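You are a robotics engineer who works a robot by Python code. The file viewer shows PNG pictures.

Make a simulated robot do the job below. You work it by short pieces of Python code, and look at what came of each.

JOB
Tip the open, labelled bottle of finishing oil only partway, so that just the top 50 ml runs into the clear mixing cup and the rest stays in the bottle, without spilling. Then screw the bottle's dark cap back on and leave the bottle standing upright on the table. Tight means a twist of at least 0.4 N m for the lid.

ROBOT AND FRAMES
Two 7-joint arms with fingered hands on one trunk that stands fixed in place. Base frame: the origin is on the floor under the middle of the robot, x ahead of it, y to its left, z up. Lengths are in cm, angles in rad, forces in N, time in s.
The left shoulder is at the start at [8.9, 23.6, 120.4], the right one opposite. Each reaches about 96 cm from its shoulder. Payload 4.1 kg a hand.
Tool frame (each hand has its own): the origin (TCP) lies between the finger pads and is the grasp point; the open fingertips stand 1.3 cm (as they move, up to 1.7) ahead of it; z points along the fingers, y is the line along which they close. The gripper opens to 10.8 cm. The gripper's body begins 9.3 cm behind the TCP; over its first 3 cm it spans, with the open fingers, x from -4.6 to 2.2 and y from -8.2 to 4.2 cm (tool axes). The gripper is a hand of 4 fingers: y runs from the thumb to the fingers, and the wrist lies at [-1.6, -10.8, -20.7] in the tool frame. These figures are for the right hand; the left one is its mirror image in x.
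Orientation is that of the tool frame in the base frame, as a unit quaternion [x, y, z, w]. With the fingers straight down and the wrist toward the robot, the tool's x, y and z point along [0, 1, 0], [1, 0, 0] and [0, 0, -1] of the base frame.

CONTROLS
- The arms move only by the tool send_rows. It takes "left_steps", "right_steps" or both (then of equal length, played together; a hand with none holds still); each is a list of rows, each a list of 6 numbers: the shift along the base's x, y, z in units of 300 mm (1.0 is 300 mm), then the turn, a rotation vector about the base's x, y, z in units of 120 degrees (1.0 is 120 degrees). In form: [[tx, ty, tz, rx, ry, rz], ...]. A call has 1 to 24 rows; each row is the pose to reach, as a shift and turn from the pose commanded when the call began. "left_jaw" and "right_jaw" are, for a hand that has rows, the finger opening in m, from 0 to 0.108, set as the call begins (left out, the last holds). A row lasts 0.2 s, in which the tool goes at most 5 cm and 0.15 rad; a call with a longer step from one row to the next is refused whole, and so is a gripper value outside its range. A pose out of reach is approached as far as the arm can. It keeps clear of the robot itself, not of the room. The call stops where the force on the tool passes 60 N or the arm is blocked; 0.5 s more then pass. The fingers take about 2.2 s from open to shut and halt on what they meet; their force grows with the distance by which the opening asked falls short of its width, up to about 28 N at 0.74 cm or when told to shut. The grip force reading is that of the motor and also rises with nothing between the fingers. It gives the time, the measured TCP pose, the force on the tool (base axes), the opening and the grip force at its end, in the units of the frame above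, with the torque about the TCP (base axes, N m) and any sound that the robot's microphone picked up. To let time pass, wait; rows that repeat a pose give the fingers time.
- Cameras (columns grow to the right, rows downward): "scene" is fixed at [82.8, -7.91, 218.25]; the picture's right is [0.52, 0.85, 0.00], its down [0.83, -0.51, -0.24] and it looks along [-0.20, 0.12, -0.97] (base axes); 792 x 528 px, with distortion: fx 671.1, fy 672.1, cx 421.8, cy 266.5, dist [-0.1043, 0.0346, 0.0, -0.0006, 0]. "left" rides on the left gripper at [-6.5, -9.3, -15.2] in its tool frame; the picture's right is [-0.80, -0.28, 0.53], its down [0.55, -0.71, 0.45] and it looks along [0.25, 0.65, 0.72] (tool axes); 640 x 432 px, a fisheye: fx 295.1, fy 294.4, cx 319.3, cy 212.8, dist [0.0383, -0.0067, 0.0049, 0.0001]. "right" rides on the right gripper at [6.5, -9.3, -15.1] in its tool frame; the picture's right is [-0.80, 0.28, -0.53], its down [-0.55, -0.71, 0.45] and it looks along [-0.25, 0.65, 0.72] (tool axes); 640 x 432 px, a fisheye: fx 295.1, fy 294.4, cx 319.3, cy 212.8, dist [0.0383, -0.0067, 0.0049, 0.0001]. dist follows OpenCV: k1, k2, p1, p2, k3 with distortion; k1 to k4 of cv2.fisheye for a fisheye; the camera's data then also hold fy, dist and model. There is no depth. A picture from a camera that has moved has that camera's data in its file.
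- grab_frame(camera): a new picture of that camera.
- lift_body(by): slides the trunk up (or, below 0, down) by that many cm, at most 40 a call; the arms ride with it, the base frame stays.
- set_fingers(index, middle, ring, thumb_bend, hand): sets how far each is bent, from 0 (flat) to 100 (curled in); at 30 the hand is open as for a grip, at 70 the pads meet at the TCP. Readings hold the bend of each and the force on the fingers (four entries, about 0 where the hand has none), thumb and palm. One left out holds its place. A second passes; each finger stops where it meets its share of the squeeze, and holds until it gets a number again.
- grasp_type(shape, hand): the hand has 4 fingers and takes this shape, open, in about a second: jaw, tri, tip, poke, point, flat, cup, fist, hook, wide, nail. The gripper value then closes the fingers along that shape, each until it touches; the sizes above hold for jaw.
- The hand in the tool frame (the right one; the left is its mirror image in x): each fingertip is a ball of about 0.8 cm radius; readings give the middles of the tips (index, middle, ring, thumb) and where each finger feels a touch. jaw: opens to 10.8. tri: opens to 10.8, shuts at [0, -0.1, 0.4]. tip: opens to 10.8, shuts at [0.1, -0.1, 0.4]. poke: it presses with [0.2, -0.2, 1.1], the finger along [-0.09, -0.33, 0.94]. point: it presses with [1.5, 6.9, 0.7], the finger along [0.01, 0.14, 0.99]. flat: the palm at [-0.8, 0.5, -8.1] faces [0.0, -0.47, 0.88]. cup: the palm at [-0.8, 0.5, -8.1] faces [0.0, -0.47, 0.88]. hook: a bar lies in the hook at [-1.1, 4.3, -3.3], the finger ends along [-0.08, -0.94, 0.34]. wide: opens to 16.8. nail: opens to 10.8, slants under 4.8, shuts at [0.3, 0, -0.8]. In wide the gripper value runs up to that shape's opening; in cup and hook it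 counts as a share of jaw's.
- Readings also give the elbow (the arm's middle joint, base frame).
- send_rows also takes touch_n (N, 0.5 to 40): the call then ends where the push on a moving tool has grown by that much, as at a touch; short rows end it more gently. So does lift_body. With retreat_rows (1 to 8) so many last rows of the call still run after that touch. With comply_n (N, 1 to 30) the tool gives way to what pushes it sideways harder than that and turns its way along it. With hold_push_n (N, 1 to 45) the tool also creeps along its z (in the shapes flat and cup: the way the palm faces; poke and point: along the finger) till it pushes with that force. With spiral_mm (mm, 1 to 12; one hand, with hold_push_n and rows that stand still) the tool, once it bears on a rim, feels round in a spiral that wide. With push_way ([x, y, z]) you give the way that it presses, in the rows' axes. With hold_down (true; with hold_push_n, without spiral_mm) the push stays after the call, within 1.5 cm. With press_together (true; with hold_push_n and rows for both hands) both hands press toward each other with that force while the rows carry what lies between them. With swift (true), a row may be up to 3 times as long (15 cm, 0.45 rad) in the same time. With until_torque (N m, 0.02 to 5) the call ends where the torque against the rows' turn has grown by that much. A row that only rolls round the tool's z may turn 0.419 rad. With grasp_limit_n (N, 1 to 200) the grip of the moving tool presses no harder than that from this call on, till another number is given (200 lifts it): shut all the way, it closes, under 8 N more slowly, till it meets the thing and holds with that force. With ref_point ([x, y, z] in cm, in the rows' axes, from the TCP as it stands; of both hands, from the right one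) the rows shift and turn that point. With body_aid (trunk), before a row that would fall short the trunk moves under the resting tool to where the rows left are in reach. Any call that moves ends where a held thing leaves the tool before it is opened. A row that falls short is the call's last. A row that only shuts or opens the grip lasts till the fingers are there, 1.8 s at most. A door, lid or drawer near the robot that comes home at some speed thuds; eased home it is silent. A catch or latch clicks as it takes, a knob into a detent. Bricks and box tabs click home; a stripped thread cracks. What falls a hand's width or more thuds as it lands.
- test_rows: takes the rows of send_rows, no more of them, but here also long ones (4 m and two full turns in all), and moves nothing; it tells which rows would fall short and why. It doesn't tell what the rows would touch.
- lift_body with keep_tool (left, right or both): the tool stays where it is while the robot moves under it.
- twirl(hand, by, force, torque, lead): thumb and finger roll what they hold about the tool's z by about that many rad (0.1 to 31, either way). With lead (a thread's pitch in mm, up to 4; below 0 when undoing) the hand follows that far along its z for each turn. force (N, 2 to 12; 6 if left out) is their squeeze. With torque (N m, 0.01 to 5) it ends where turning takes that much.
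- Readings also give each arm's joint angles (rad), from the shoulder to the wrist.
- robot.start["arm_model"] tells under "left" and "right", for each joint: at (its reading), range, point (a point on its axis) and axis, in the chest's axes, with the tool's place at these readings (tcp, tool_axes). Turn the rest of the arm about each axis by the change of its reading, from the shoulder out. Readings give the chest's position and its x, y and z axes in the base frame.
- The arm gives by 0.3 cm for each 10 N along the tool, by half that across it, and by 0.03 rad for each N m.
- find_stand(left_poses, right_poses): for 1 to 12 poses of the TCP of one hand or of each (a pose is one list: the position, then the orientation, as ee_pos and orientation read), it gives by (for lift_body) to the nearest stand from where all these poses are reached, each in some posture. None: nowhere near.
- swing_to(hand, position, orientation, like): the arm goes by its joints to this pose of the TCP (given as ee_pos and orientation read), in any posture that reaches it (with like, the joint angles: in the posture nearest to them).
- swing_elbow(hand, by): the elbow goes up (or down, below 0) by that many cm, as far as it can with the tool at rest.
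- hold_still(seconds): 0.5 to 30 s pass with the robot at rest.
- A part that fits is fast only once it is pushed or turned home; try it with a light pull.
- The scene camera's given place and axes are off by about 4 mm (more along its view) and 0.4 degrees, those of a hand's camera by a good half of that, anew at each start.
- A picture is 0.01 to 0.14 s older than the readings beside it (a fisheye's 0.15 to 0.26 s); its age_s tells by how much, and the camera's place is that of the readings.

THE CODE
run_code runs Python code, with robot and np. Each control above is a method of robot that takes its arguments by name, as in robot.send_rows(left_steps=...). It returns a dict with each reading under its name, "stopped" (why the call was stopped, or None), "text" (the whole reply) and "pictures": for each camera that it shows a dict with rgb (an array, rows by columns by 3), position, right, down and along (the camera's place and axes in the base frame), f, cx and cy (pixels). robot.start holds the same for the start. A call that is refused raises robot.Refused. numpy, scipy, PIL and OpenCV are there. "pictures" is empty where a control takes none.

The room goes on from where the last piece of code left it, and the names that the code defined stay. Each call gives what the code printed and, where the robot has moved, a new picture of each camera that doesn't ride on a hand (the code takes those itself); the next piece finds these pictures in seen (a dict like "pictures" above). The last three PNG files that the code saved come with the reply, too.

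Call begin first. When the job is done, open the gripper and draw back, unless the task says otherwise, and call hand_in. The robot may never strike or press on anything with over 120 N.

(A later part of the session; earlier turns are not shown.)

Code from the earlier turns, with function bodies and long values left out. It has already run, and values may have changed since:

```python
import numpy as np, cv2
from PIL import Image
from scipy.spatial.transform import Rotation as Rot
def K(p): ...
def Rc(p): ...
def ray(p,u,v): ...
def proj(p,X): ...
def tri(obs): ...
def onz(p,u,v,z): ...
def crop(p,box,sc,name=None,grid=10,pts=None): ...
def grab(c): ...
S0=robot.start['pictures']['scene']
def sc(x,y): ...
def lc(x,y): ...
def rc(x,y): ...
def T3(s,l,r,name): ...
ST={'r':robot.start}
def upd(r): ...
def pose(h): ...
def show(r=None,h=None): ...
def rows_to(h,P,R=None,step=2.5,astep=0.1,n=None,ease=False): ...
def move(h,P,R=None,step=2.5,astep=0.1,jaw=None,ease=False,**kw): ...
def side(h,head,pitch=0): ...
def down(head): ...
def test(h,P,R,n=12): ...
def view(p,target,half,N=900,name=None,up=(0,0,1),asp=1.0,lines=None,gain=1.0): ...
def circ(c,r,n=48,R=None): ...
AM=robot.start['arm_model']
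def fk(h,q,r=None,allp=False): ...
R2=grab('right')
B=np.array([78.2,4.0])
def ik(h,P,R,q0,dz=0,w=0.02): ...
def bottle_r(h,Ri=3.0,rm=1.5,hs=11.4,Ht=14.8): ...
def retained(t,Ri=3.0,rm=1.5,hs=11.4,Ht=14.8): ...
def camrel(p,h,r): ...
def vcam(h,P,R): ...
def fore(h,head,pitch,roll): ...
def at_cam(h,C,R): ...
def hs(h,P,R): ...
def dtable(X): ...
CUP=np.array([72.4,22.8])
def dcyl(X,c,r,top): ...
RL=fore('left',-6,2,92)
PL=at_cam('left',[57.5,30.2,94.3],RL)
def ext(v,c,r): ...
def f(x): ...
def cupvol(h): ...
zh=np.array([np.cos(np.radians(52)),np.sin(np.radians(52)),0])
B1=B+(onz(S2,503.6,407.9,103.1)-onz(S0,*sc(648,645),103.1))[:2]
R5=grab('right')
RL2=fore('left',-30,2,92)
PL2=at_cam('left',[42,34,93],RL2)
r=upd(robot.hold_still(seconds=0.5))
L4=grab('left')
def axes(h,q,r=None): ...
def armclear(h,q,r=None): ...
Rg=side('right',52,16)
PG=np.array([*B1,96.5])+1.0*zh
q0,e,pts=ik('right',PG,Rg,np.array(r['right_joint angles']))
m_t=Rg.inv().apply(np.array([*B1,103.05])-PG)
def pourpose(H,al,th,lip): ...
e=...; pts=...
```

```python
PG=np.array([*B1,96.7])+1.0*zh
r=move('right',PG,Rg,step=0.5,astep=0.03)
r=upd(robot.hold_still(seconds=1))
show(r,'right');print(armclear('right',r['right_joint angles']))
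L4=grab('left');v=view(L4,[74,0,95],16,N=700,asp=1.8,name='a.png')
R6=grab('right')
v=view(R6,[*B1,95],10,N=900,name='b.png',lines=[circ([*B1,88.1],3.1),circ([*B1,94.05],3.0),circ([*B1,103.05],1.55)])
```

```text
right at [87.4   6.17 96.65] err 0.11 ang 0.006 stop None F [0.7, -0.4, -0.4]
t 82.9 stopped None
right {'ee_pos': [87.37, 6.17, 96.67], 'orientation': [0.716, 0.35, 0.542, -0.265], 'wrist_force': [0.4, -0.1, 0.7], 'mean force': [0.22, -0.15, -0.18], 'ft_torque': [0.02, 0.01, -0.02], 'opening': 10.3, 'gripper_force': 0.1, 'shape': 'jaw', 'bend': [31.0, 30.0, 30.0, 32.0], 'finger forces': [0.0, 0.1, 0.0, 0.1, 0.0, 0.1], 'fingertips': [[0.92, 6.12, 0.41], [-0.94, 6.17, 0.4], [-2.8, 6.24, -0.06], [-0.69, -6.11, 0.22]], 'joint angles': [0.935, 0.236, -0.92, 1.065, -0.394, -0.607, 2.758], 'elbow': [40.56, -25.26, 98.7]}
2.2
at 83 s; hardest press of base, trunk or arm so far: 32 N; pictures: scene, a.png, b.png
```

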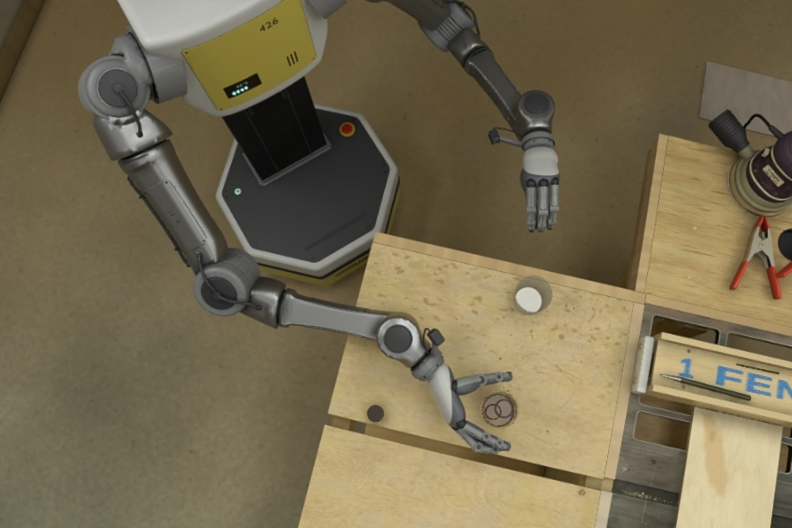

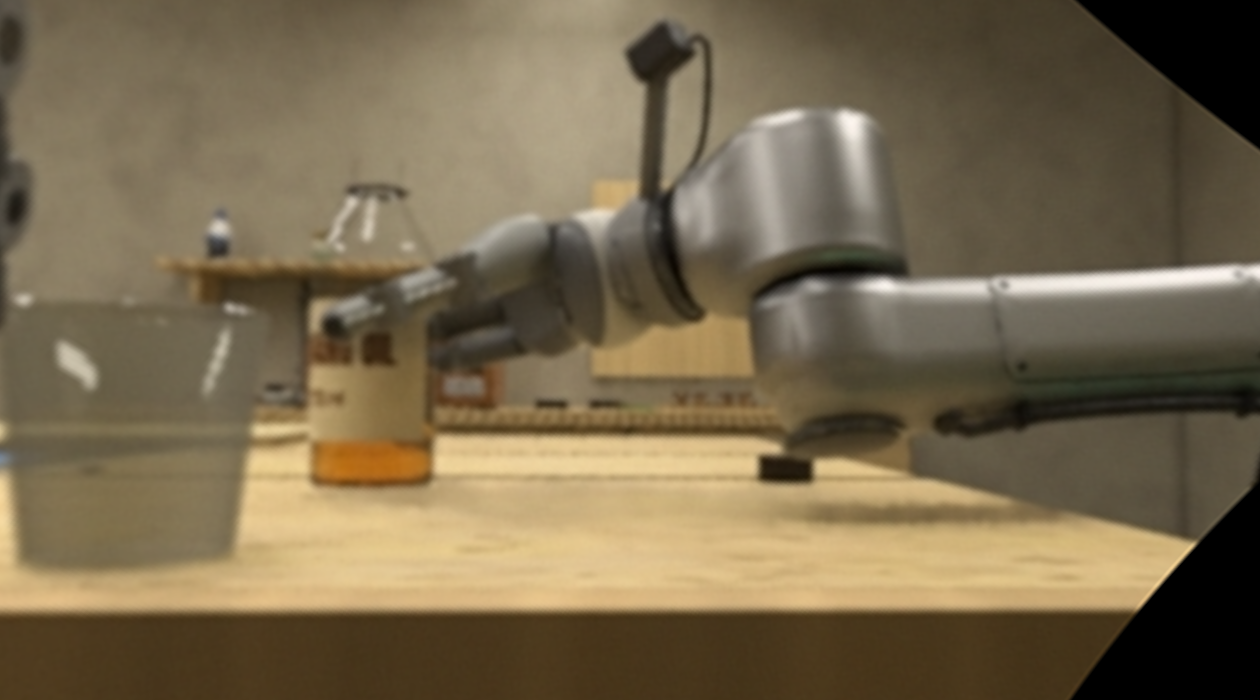

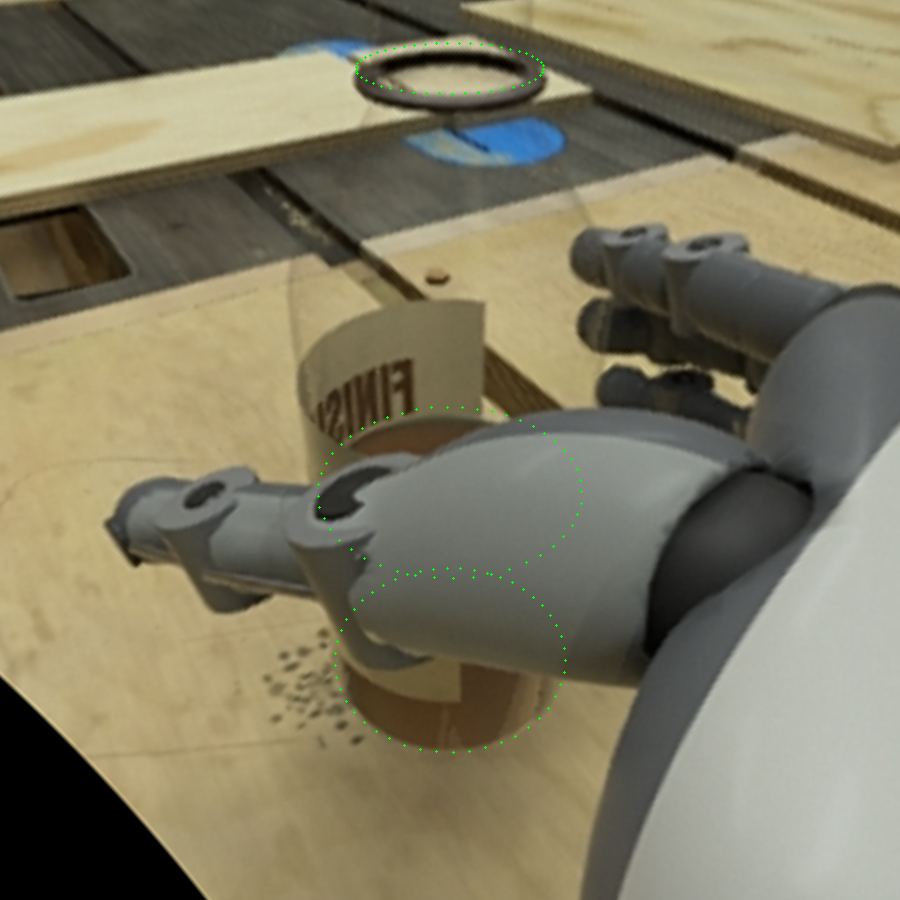

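```python
def enh(v,s=40,g=5):
    a=v['rgb'].astype(np.float32);b=cv2.GaussianBlur(a,(0,0),s);return np.clip(128+(a-b)*g,0,255).astype(np.uint8)
def avg(c,n=6):
    ps=[grab(c) for i in range(n)];p=dict(ps[0]);p['rgb']=np.mean([q['rgb'] for q in ps],0).round().astype(np.uint8);return p
R6=avg('right');L4=avg('left')
vs=[view(p,[*b,103.5],3,N=450) for p,b in [(R6,B1),(L4,B1),(R5,B1),(R2,B)]]
Image.fromarray(np.vstack([np.hstack([v['rgb'] for v in vs]),np.hstack([enh(v) for v in vs])])).save('a.png')
for v,b in zip(vs,[B1,B1,B1,B]): print([ext(v,[*b,z],1.4).round(0).tolist() for z in (103,104.7)])
```

```text
[[120.0, 330.0, 237.0, 290.0], [118.0, 332.0, 121.0, 153.0]]
[[120.0, 330.0, 241.0, 281.0], [120.0, 330.0, 113.0, 160.0]]
[[120.0, 330.0, 253.0, 273.0], [119.0, 331.0, 133.0, 137.0]]
[[120.0, 330.0, 261.0, 264.0], [120.0, 330.0, 130.0, 140.0]]
at 83 s; hardest press of base, trunk or arm so far: 32 N; pictures: a.png
```

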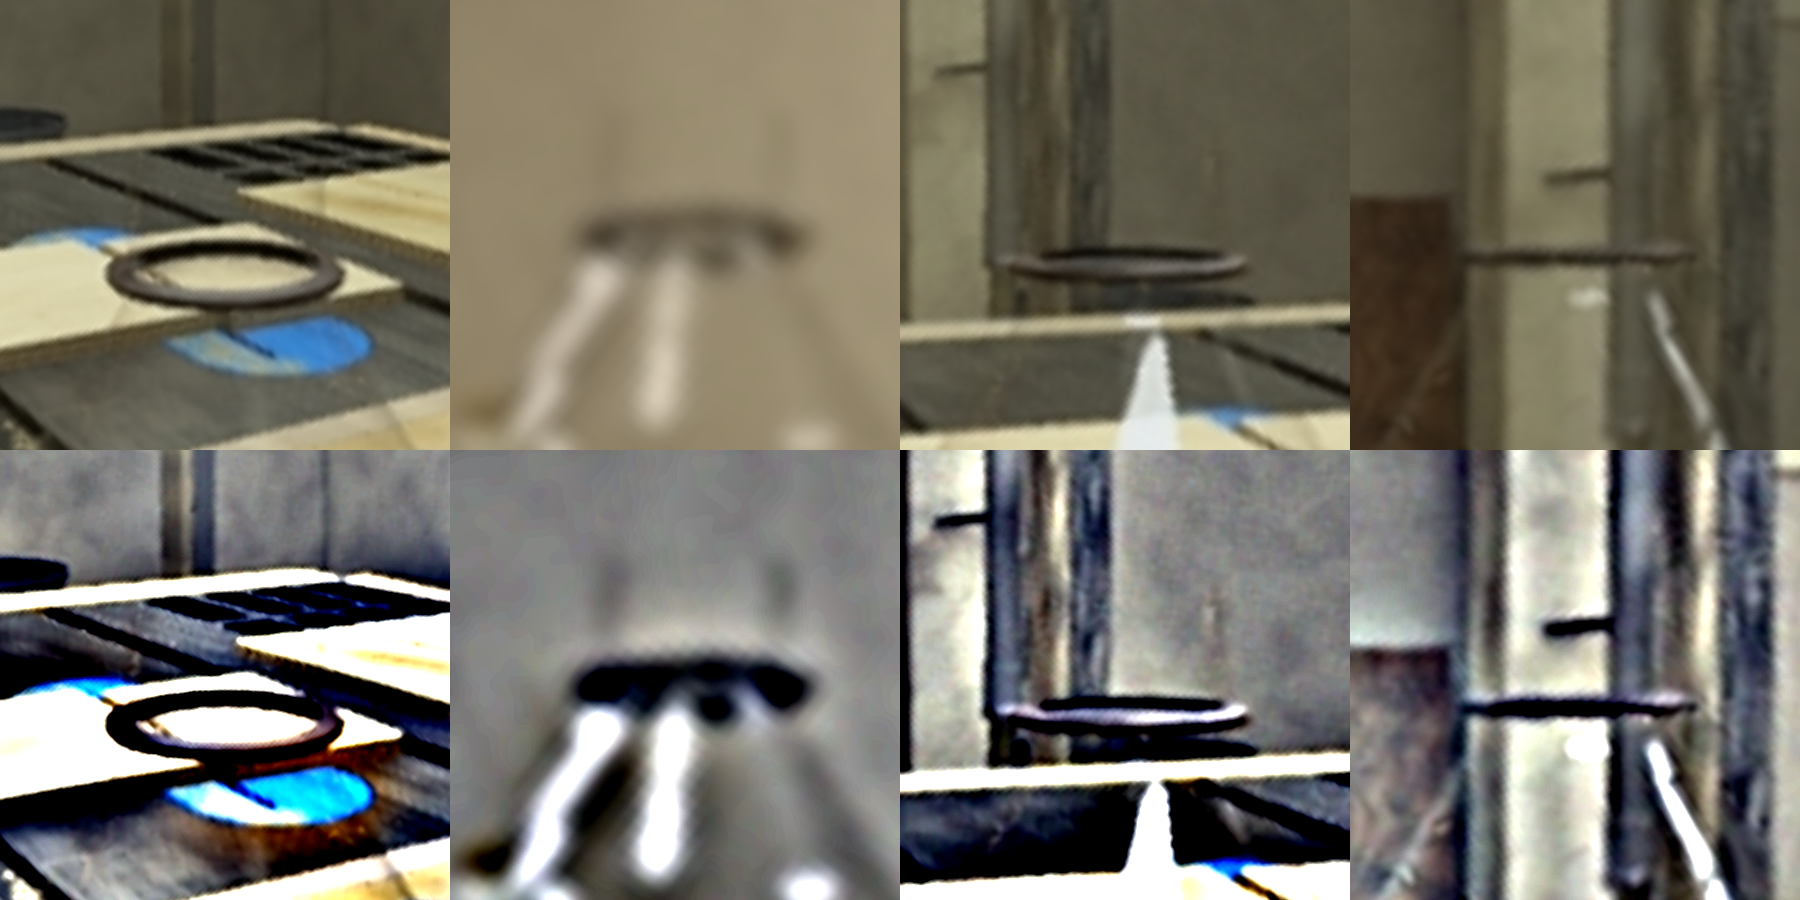

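```python
still=[[0]*6]
r=upd(robot.send_rows(right_steps=still*3,right_jaw=0.075))
print(r['right_opening'],r['right_finger forces'])
r=upd(robot.send_rows(right_steps=still*12,right_jaw=0.0,grasp_limit_n=6))
show(r,'right')
r=upd(robot.send_rows(right_steps=still*6,right_jaw=0.0,grasp_limit_n=20))
show(r,'right')
R7=grab('right');L5=grab('left')
ln=[circ([*B1,88.1],3.1),circ([*B1,102.95],1.55)]
a=view(R7,[*B1,95],10,N=800,lines=ln);b=view(L5,[*B1,95],10,N=800,lines=ln)
Image.fromarray(np.hstack([np.array(a['I']),np.array(b['I'])])).save('a.png')
crop(grab('scene'),(420,340,560,460),8,'b.png')
```

```text
7.49 [0.0, 0.0, 0.1, 0.0, 0.1, 0.0]
t 88.1 stopped None
right {'ee_pos': [87.38, 6.18, 96.66], 'orientation': [0.716, 0.35, 0.542, -0.266], 'wrist_force': [0.6, -0.1, 0.2], 'mean force': [0.46, 0.01, 0.12], 'ft_torque': [0.0, -0.01, 0.01], 'opening': 5.06, 'gripper_force': 5.5, 'shape': 'jaw', 'bend': [54.0, 52.0, 50.0, 50.0], 'finger forces': [3.1, 2.4, 0.4, 0.1, 5.8, 0.1], 'fingertips': [[0.75, 2.87, 0.42], [-1.02, 3.23, 0.33], [-2.74, 3.46, 0.03], [-0.32, -3.64, 0.27]], 'touch': [[0.74, 2.52, -0.23], [-1.06, 2.73, 0.11], [-2.64, 2.85, -0.02], [-0.3, -3.16, -0.42]], 'joint angles': [0.937, 0.236, -0.92, 1.065, -0.394, -0.607, 2.758], 'elbow': [40.54, -25.25, 98.49]}
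t 89.8 stopped None
right {'ee_pos': [87.37, 6.19, 96.66], 'orientation': [0.716, 0.35, 0.542, -0.265], 'wrist_force': [0.6, 0.5, 0.6], 'mean force': [0.35, 0.23, 0.04], 'ft_torque': [0.05, 0.02, -0.02], 'opening': 4.73, 'gripper_force': 19.8, 'shape': 'jaw', 'bend': [55.0, 52.0, 51.0, 52.0], 'finger forces': [9.7, 5.7, 2.5, 0.1, 18.2, 0.0], 'fingertips': [[0.84, 2.79, 0.38], [-1.0, 3.09, 0.4], [-2.69, 3.39, 0.06], [-0.25, -3.33, 0.27]], 'touch': [[0.89, 2.67, -0.14], [-1.02, 2.7, 0.18], [-2.66, 2.82, 0.02], [-0.45, -2.98, -0.43]], 'joint angles': [0.935, 0.236, -0.92, 1.065, -0.393, -0.607, 2.758], 'elbow': [40.54, -25.25, 98.49]}
at 90 s; hardest press of base, trunk or arm so far: 32 N; pictures: scene, a.png, b.png
```

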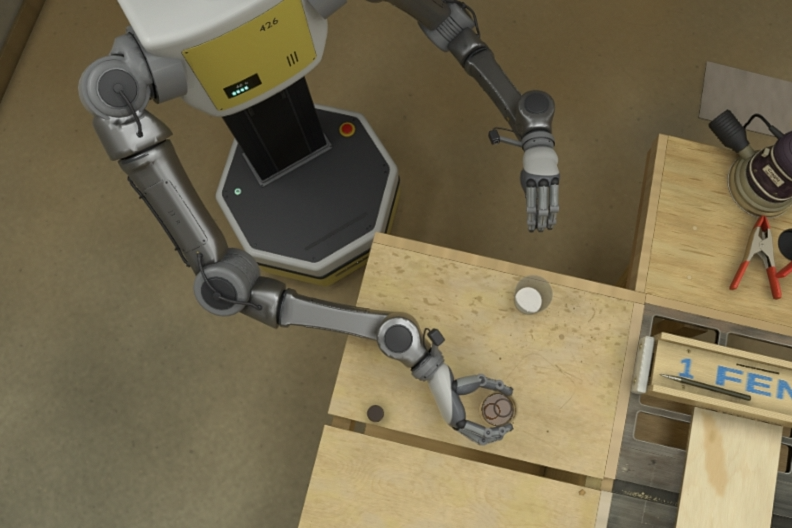

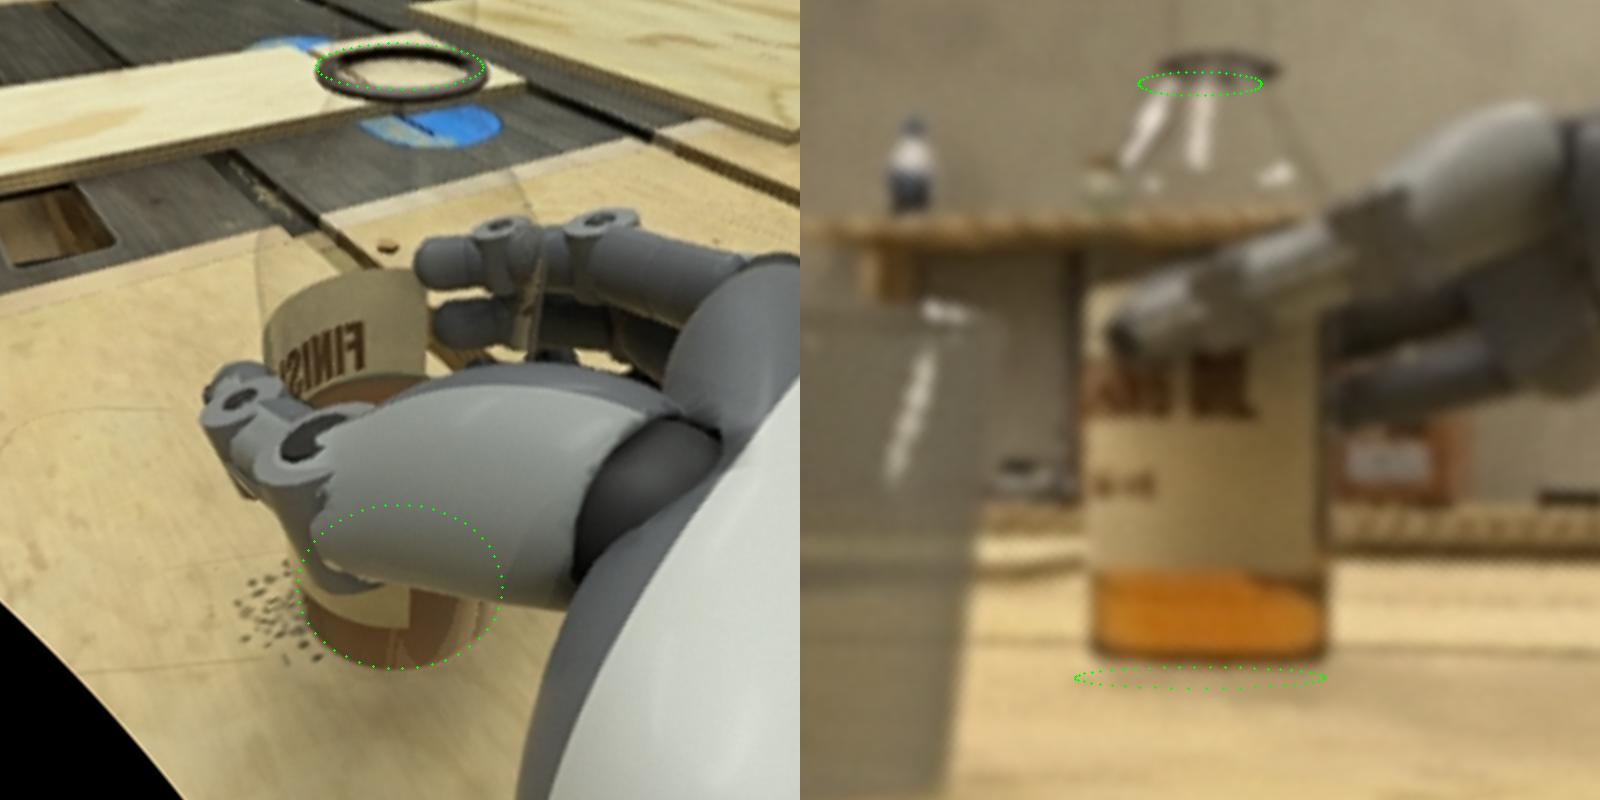

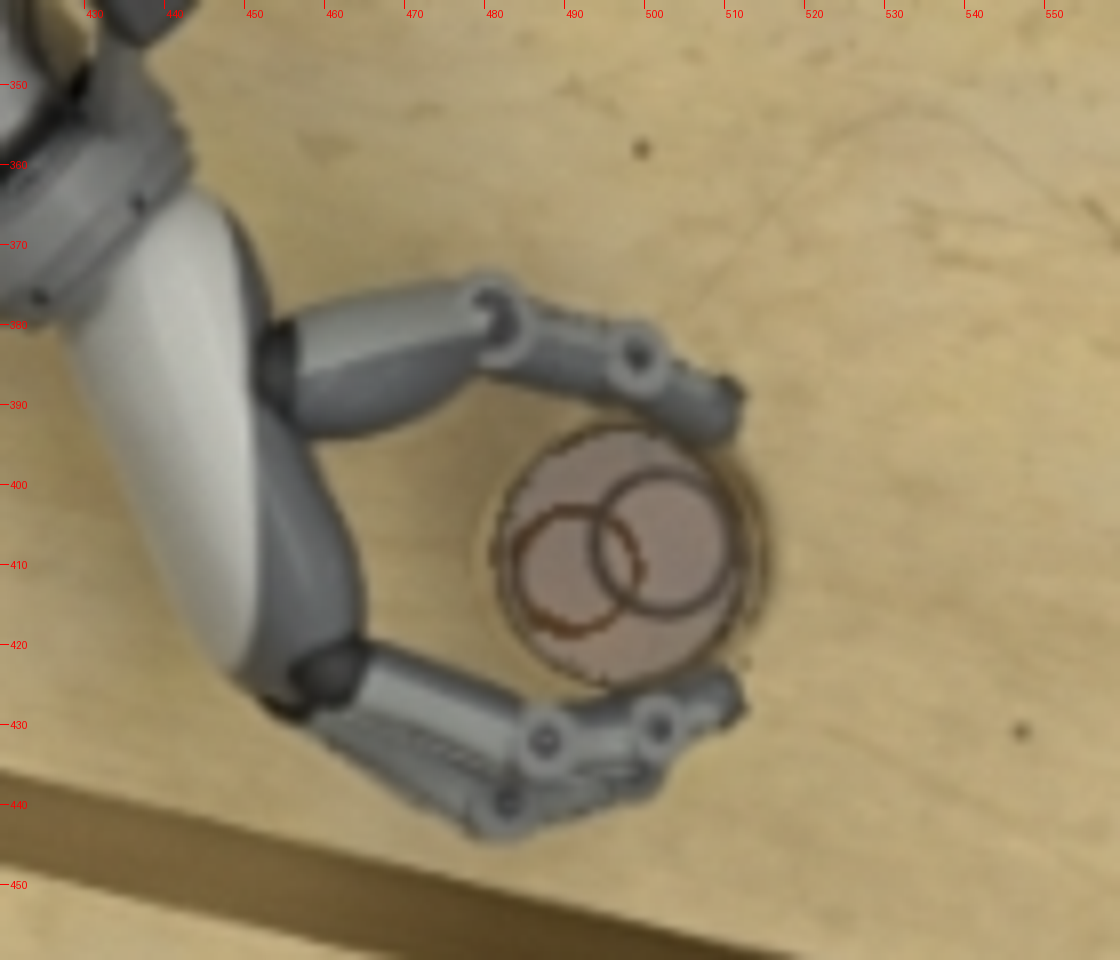

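```python
Pgr,Rgr=pose('right')
r=move('right',Pgr+[0,0,4],Rg,step=0.6,ease=True)
r=move('right',Pgr+[-7,-1,5],Rg,step=1.0,ease=True)
r=upd(robot.hold_still(seconds=2))
W0=[]
for i in range(2):
    r=upd(robot.hold_still(seconds=30));W0.append(r['right_mean force']);print(r['right_mean force'],r['right_ft_torque'],r['left_mean force'])
show(r,'right');print(armclear('right',r['right_joint angles']))
R8=avg('right');L6=avg('left');S3=grab('scene')
p,Rm=pose('right');c=p+Rm.apply(Rgr.inv().apply(np.array([*B1,95])-Pgr));print(c)
ln=[circ(c+[0,0,88.1-95],3.05),circ(c+[0,0,7.95],1.55)]
a=view(R8,c,10,N=800,lines=ln);b=view(L6,c,10,N=800,lines=ln)
Image.fromarray(np.hstack([np.array(a['I']),np.array(b['I'])])).save('a.png')
```

```text
right at [ 87.35   6.18 100.63] err 0.04 ang 0.005 stop None F [0.6, 0.6, -2.2]
right at [ 80.49   5.16 101.62] err 0.13 ang 0.0 stop None F [-0.3, 0.3, -1.2]
[0.0, 0.06, -1.88] [0.01, -0.02, 0.03] [0.01, 0.01, 0.01]
[-0.02, 0.02, -1.9] [0.02, -0.01, 0.03] [-0.04, -0.06, -0.03]
t 157.8 stopped None
right {'ee_pos': [80.49, 5.17, 101.62], 'orientation': [0.718, 0.35, 0.541, -0.264], 'wrist_force': [-0.5, -0.1, -2.2], 'mean force': [-0.02, 0.02, -1.9], 'ft_torque': [0.02, -0.01, 0.03], 'opening': 4.71, 'gripper_force': 20.2, 'shape': 'jaw', 'bend': [56.0, 53.0, 51.0, 52.0], 'finger forces': [8.8, 6.2, 3.5, 0.1, 18.3, 0.1], 'fingertips': [[0.85, 2.7, 0.35], [-0.94, 3.04, 0.39], [-2.69, 3.39, 0.06], [-0.33, -3.51, 0.26]], 'touch': [[0.89, 2.5, -0.22], [-1.06, 2.58, 0.08], [-2.71, 2.81, 0.02], [-0.4, -3.29, -0.52]], 'joint angles': [0.836, 0.314, -0.866, 1.494, -0.279, -0.883, 2.543], 'elbow': [38.79, -29.31, 96.31]}
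6.5
[79.99016798  4.40254696 99.96388407]
at 158 s; hardest press of base, trunk or arm so far: 32 N; pictures: scene, a.png
```

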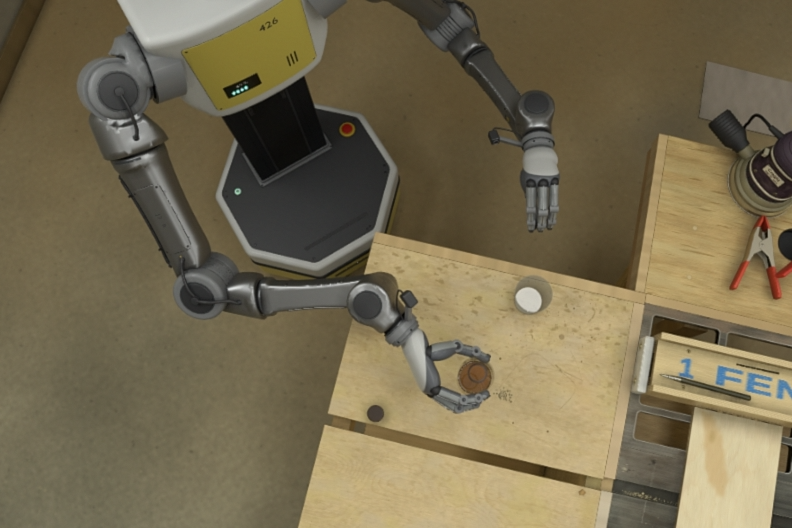

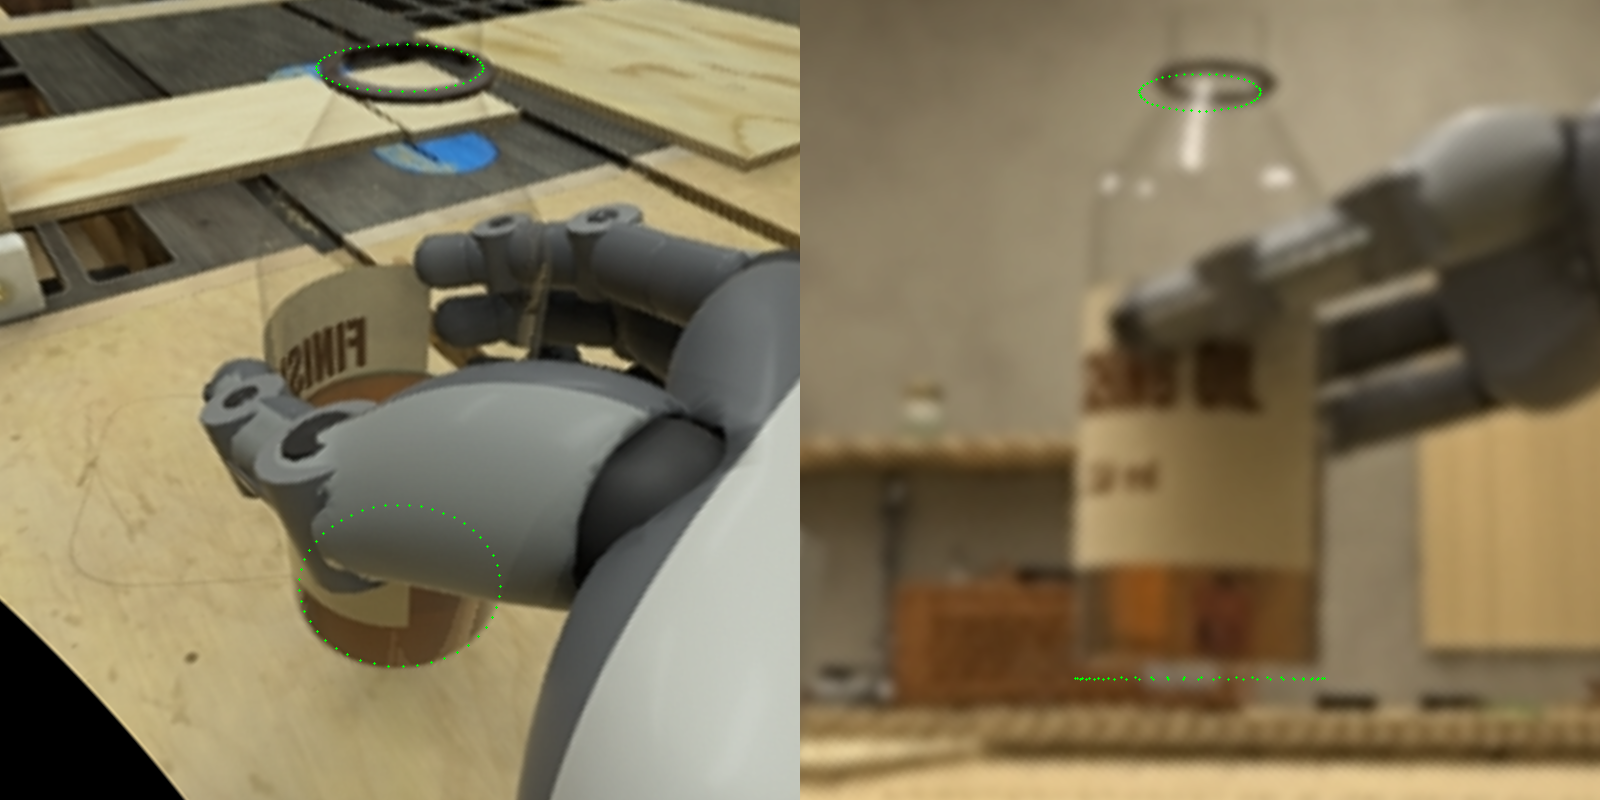

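```python
r=move('left',[66,37,96],RL,step=2)
r=move('left',PL+[-1,0.8,0.3],RL,step=1.5)
# bottle in tool frame (ring centre, axis)
ring_t=Rgr.inv().apply(np.array([*B1,102.9])-Pgr)+np.array([0.03,0.05,-0.2]); 
u_t=Rgr.inv().apply([0,0,1])+np.array([0,0.003,-0.024]);u_t/=np.linalg.norm(u_t)
def pourpose(th,lip,H=70,al=45):
    R=Rot.from_rotvec([0,0,np.radians(H-52)])*Rg
    u=R.apply(u_t); R=Rot.from_rotvec(np.cross(u,[0,0,1]))*R
    ph=np.radians(H-al+90);d=np.array([np.cos(ph),np.sin(ph),0]);k=np.cross([0,0,1],d)
    lip_t=ring_t+1.7*u_t+1.2*R.inv().apply(d)
    R=Rot.from_rotvec(k*np.radians(th))*R
    return np.array(lip)-R.apply(lip_t),R,d,lip_t
dp=pourpose(0,[0,0,0])[2];CC=np.array([72.55,22.65,0])
P,R,_,lip_t=pourpose(0,CC-11*dp+[0,0,109]);print(P)
r=move('right',P,R,step=0.9,astep=0.04,ease=True)
r=upd(robot.hold_still(seconds=2))
show(r,'right');print(armclear('right',r['right_joint angles']),armclear('left',r['left_joint angles']))
LE=avg('left')
crop(LE,(320,0,640,330),3,'a.png',grid=40)
crop(grab('right'),(0,0,640,432),2,'right.png',grid=40)
```

```text
left at [66.15 37.13 95.89] err 0.23 ang 0.009 stop None F [0.4, 0.0, -0.9]
left at [74.73 35.49 95.21] err 0.26 ang 0.003 stop None F [0.1, 0.4, 0.1]
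[ 77.92519278  12.5181905  100.95315696]
right at [ 77.86  12.54 101.08] err 0.14 ang 0.004 stop None F [-0.8, -0.1, -1.9]
t 166.5 stopped None
right {'ee_pos': [77.78, 12.53, 101.09], 'orientation': [0.657, 0.462, 0.489, -0.339], 'wrist_force': [0.2, 0.2, -2.4], 'mean force': [0.12, -0.21, -1.97], 'ft_torque': [0.04, -0.01, 0.04], 'opening': 4.74, 'gripper_force': 20.0, 'shape': 'jaw', 'bend': [56.0, 53.0, 51.0, 52.0], 'finger forces': [8.5, 5.8, 3.3, 0.1, 17.5, 0.0], 'fingertips': [[0.83, 2.74, 0.38], [-0.94, 3.04, 0.39], [-2.69, 3.39, 0.06], [-0.26, -3.41, 0.32]], 'touch': [[0.79, 2.45, -0.26], [-1.02, 2.58, 0.13], [-2.63, 2.77, 0.07], [-0.41, -3.12, -0.51]], 'joint angles': [0.913, 0.339, -0.97, 1.461, -0.082, -0.63, 2.442], 'elbow': [40.12, -29.0, 98.62]}
6.8 16.3
at 166 s; hardest press of base, trunk or arm so far: 32 N; pictures: scene, a.png, right.png
```

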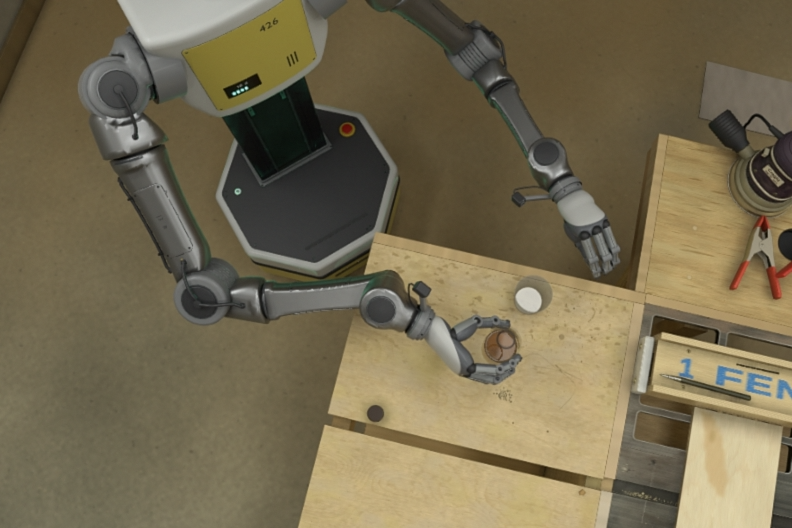

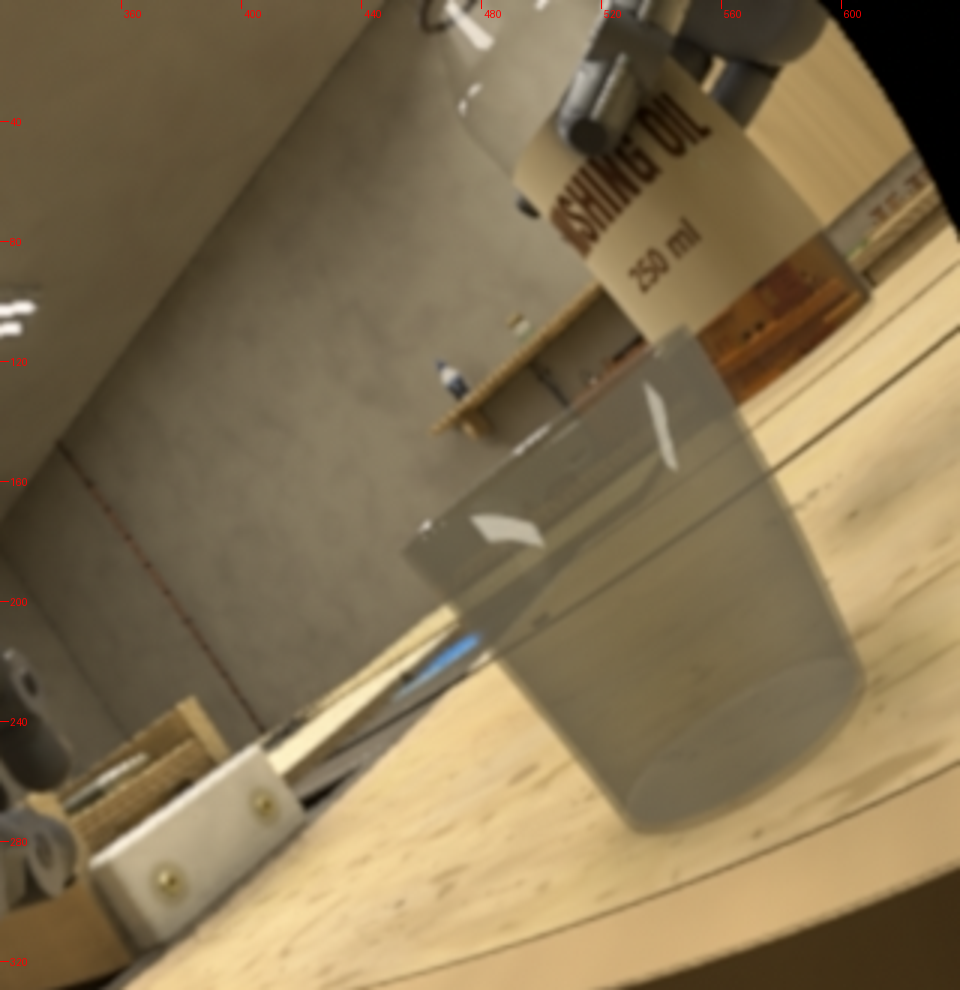

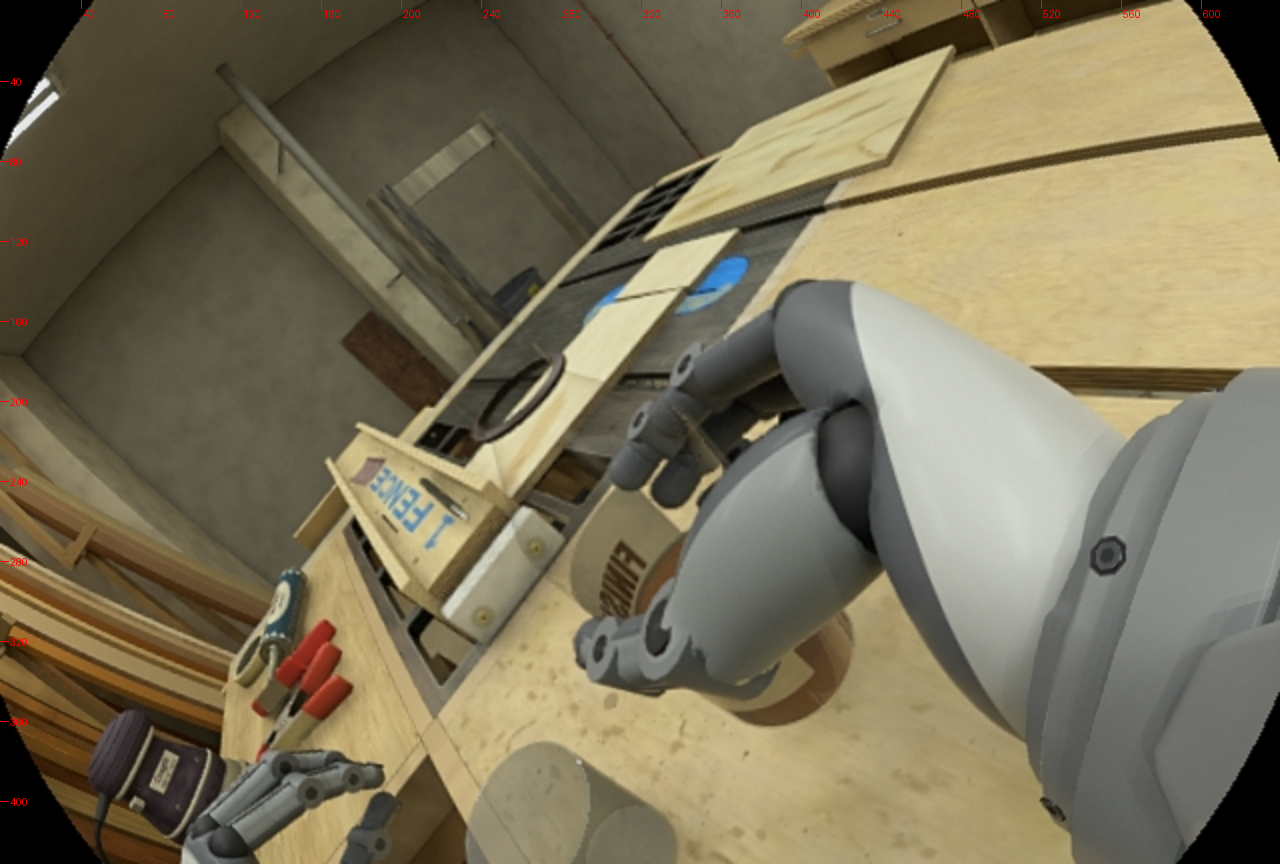

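```python
def retained(t,Ri=2.97,rm=1.15,hs=11.4,hn=14.6,Ht=16.4):
    t=np.radians(t);h=np.linspace(0,Ht,800);r=np.interp(h,[0,hs,hn,Ht],[Ri,Ri,rm,rm])
    d=np.clip((rm-(Ht-h)/np.tan(t))/r,-1,1);A=r*r*(np.arccos(d)-d*np.sqrt(1-d*d));return float(A.mean()*Ht)
print([(t,round(retained(t))) for t in range(76,91)])
def lipat(th):
    back=np.interp(th,[0,40,60,72,78,90],[11,5,2,0.9,0.6,0.6]);z=np.interp(th,[0,40,60,72,78,90],[109,104,100.3,98.3,97.6,97.6])
    return CC-back*dp+[0,0,z]
TH={'th':0.}
def tilt(th,n,hold=0,ease=True,**kw):
    t0=TH['th'];P0,R0_=pourpose(t0,lipat(t0))[:2];rows=[]
    for i in range(1,n+1):
        s=(1-np.cos(np.pi*i/n))/2 if ease else i/n
        t=t0+(th-t0)*s;P,R=pourpose(t,lipat(t))[:2]
        rows.append(list(np.r_[(P-P0)/30,(R*R0_.inv()).as_rotvec()/(2*np.pi/3)]))
    rows+= [rows[-1]]*hold
    r=upd(robot.send_rows(right_steps=rows,**kw));TH['th']=th
    p,Rm=pose('right');u=Rm.apply(u_t)
    print('t',r['clock'],'tilt',np.degrees(np.arccos(u[2])).round(2),'lip',(p+Rm.apply(lip_t)).round(2),'want',lipat(th).round(2),r['stopped'],'arm',armclear('right',r['right_joint angles']),'fing',r['right_finger forces'])
    return r
for th in range(0,91,10):
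    P,R,_,_=pourpose(th,lipat(th));u=R.apply(u_t);ring=P+R.apply(ring_t)
    Rb=Rot.from_rotvec(np.cross([0,0,1],dp)*np.radians(th))
    X=np.vstack([circ(ring-u*a,b,36,Rb) for a,b in [(0,1.6),(1.5,2.1),(3.3,3.1),(6,3.1),(10,3.1),(14.9,3.1)]])
    Xh,rr=hs('right',P,R)
    print(th,'bottle-cup',dcyl(X,CC[:2],3.6,95.1).min().round(1),'bottle-table',(X[:,2].min()-88).round(1),'hand-cup',(dcyl(Xh,CC[:2],3.6,95.1)-rr).min().round(1))
r=tilt(30,20);r=tilt(60,20)
r=upd(robot.hold_still(seconds=1))
def look(name='a.png',half=8,zc=95,N=800,ov=True):
    a=grab('right');b=grab('left');p,Rm=pose('right');u=Rm.apply(u_t);ring=p+Rm.apply(ring_t)
    Rb=Rot.from_rotvec(np.cross([0,0,1],u)/max(1e-6,np.hypot(*u[:2]))*np.arccos(u[2]))
    ln=[circ(CC+[0,0,95.05],3.58),circ(CC+[0,0,88.2],2.68),circ(ring,1.55,24,Rb),circ(ring+1.7*u,1.2,24,Rb)] if ov else None
    va=view(a,CC+[0,0,zc],half,N=N,lines=ln);vb=view(b,CC+[0,0,zc],half,N=N,lines=ln)
    Image.fromarray(np.hstack([np.array(va['I']),np.array(vb['I'])])).save(name);return a,b,va,vb
o=look(zc=96,half=10)
```

```text
[(76, 271), (77, 260), (78, 248), (79, 236), (80, 223), (81, 210), (82, 196), (83, 183), (84, 169), (85, 156), (86, 142), (87, 129), (88, 116), (89, 103), (90, 91)]
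0 bottle-cup 5.5 bottle-table 4.4 hand-cup 7.8
10 bottle-cup 6.1 bottle-table 3.1 hand-cup 7.1
20 bottle-cup 6.3 bottle-table 2.3 hand-cup 6.6
30 bottle-cup 5.7 bottle-table 1.9 hand-cup 6.1
40 bottle-cup 5.0 bottle-table 2.1 hand-cup 5.6
50 bottle-cup 3.5 bottle-table 2.0 hand-cup 4.8
60 bottle-cup 2.1 bottle-table 2.4 hand-cup 3.8
70 bottle-cup 1.5 bottle-table 3.2 hand-cup 3.4
80 bottle-cup 1.1 bottle-table 4.9 hand-cup 3.3
90 bottle-cup 1.6 bottle-table 7.7 hand-cup 3.9
t 171.0 tilt 29.88 lip [ 75.23  16.65 105.35] want [ 75.3   16.76 105.25] None arm 7.4 fing [8.0, 5.8, 3.1, 0.0, 17.7, 0.0]
t 175.5 tilt 59.9 lip [ 73.19  20.78 100.38] want [ 73.4   20.84 100.3 ] None arm 6.4 fing [8.0, 5.7, 3.2, 0.1, 17.2, 0.1]
at 176 s; hardest press of base, trunk or arm so far: 32 N; pictures: scene, a.png
```

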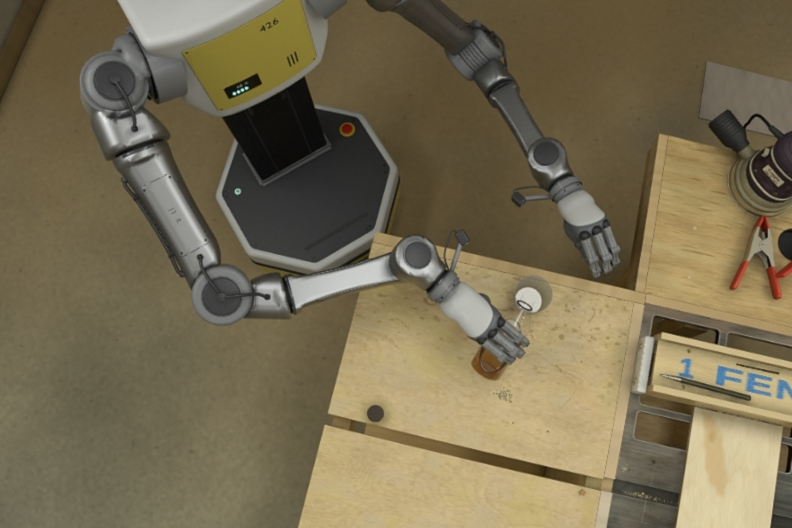

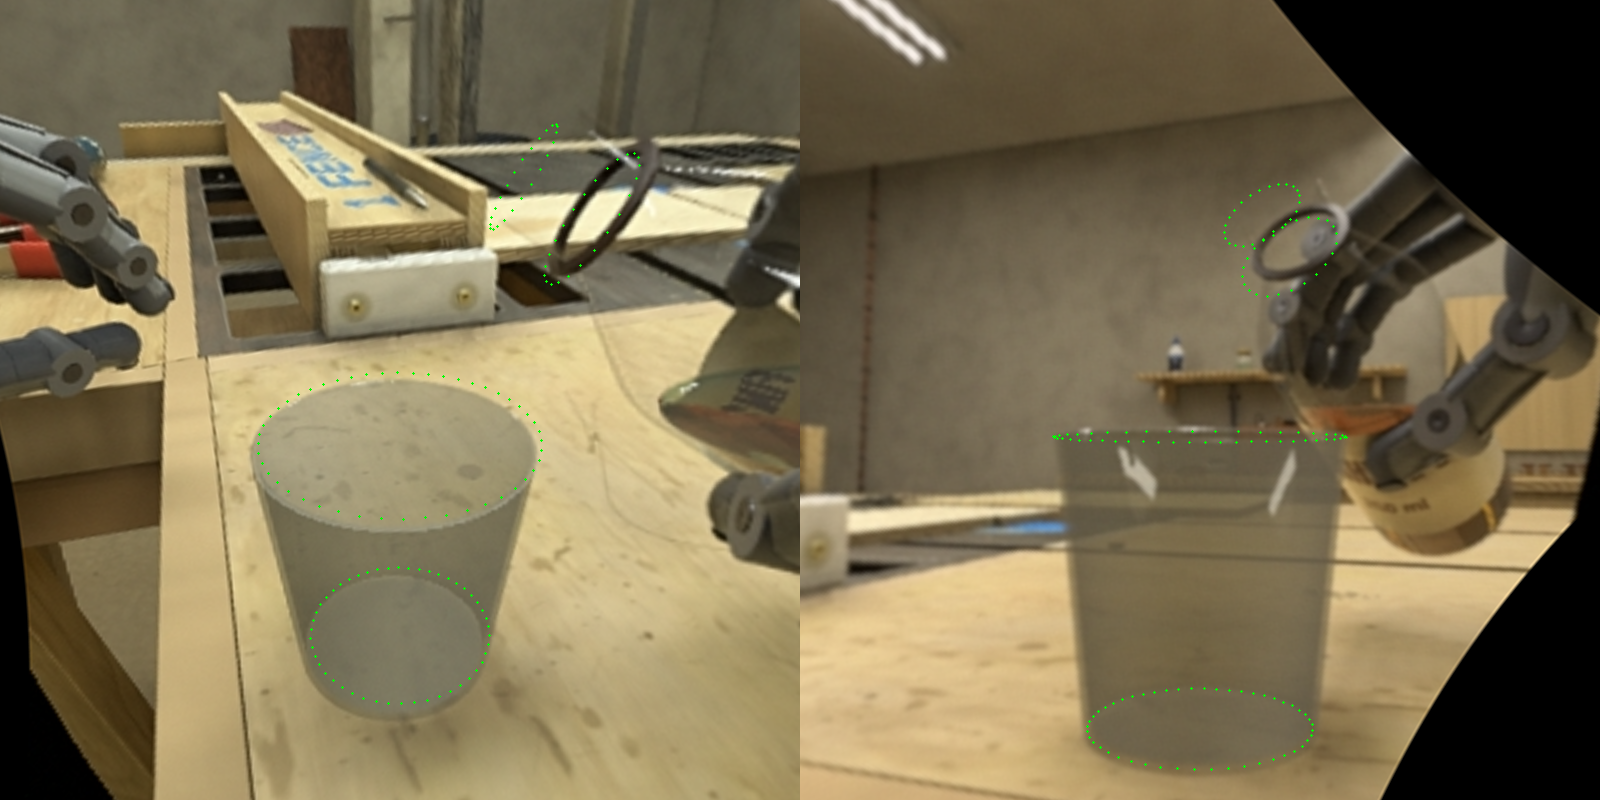

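```python
r=tilt(72,14)
r=upd(robot.hold_still(seconds=2))
o=look(zc=95,half=7.5,N=900)
crop(grab('scene'),(460,260,580,390),8,'b.png',pts=proj(S0,circ(CC+[0,0,95.05],3.58)))
```

```text
t 179.8 tilt 71.58 lip [72.76 21.8  98.41] want [72.93 21.83 98.3 ] None arm 5.7 fing [8.0, 5.6, 3.1, 0.0, 17.1, 0.0]
at 182 s; hardest press of base, trunk or arm so far: 32 N; pictures: scene, a.png, b.png
```

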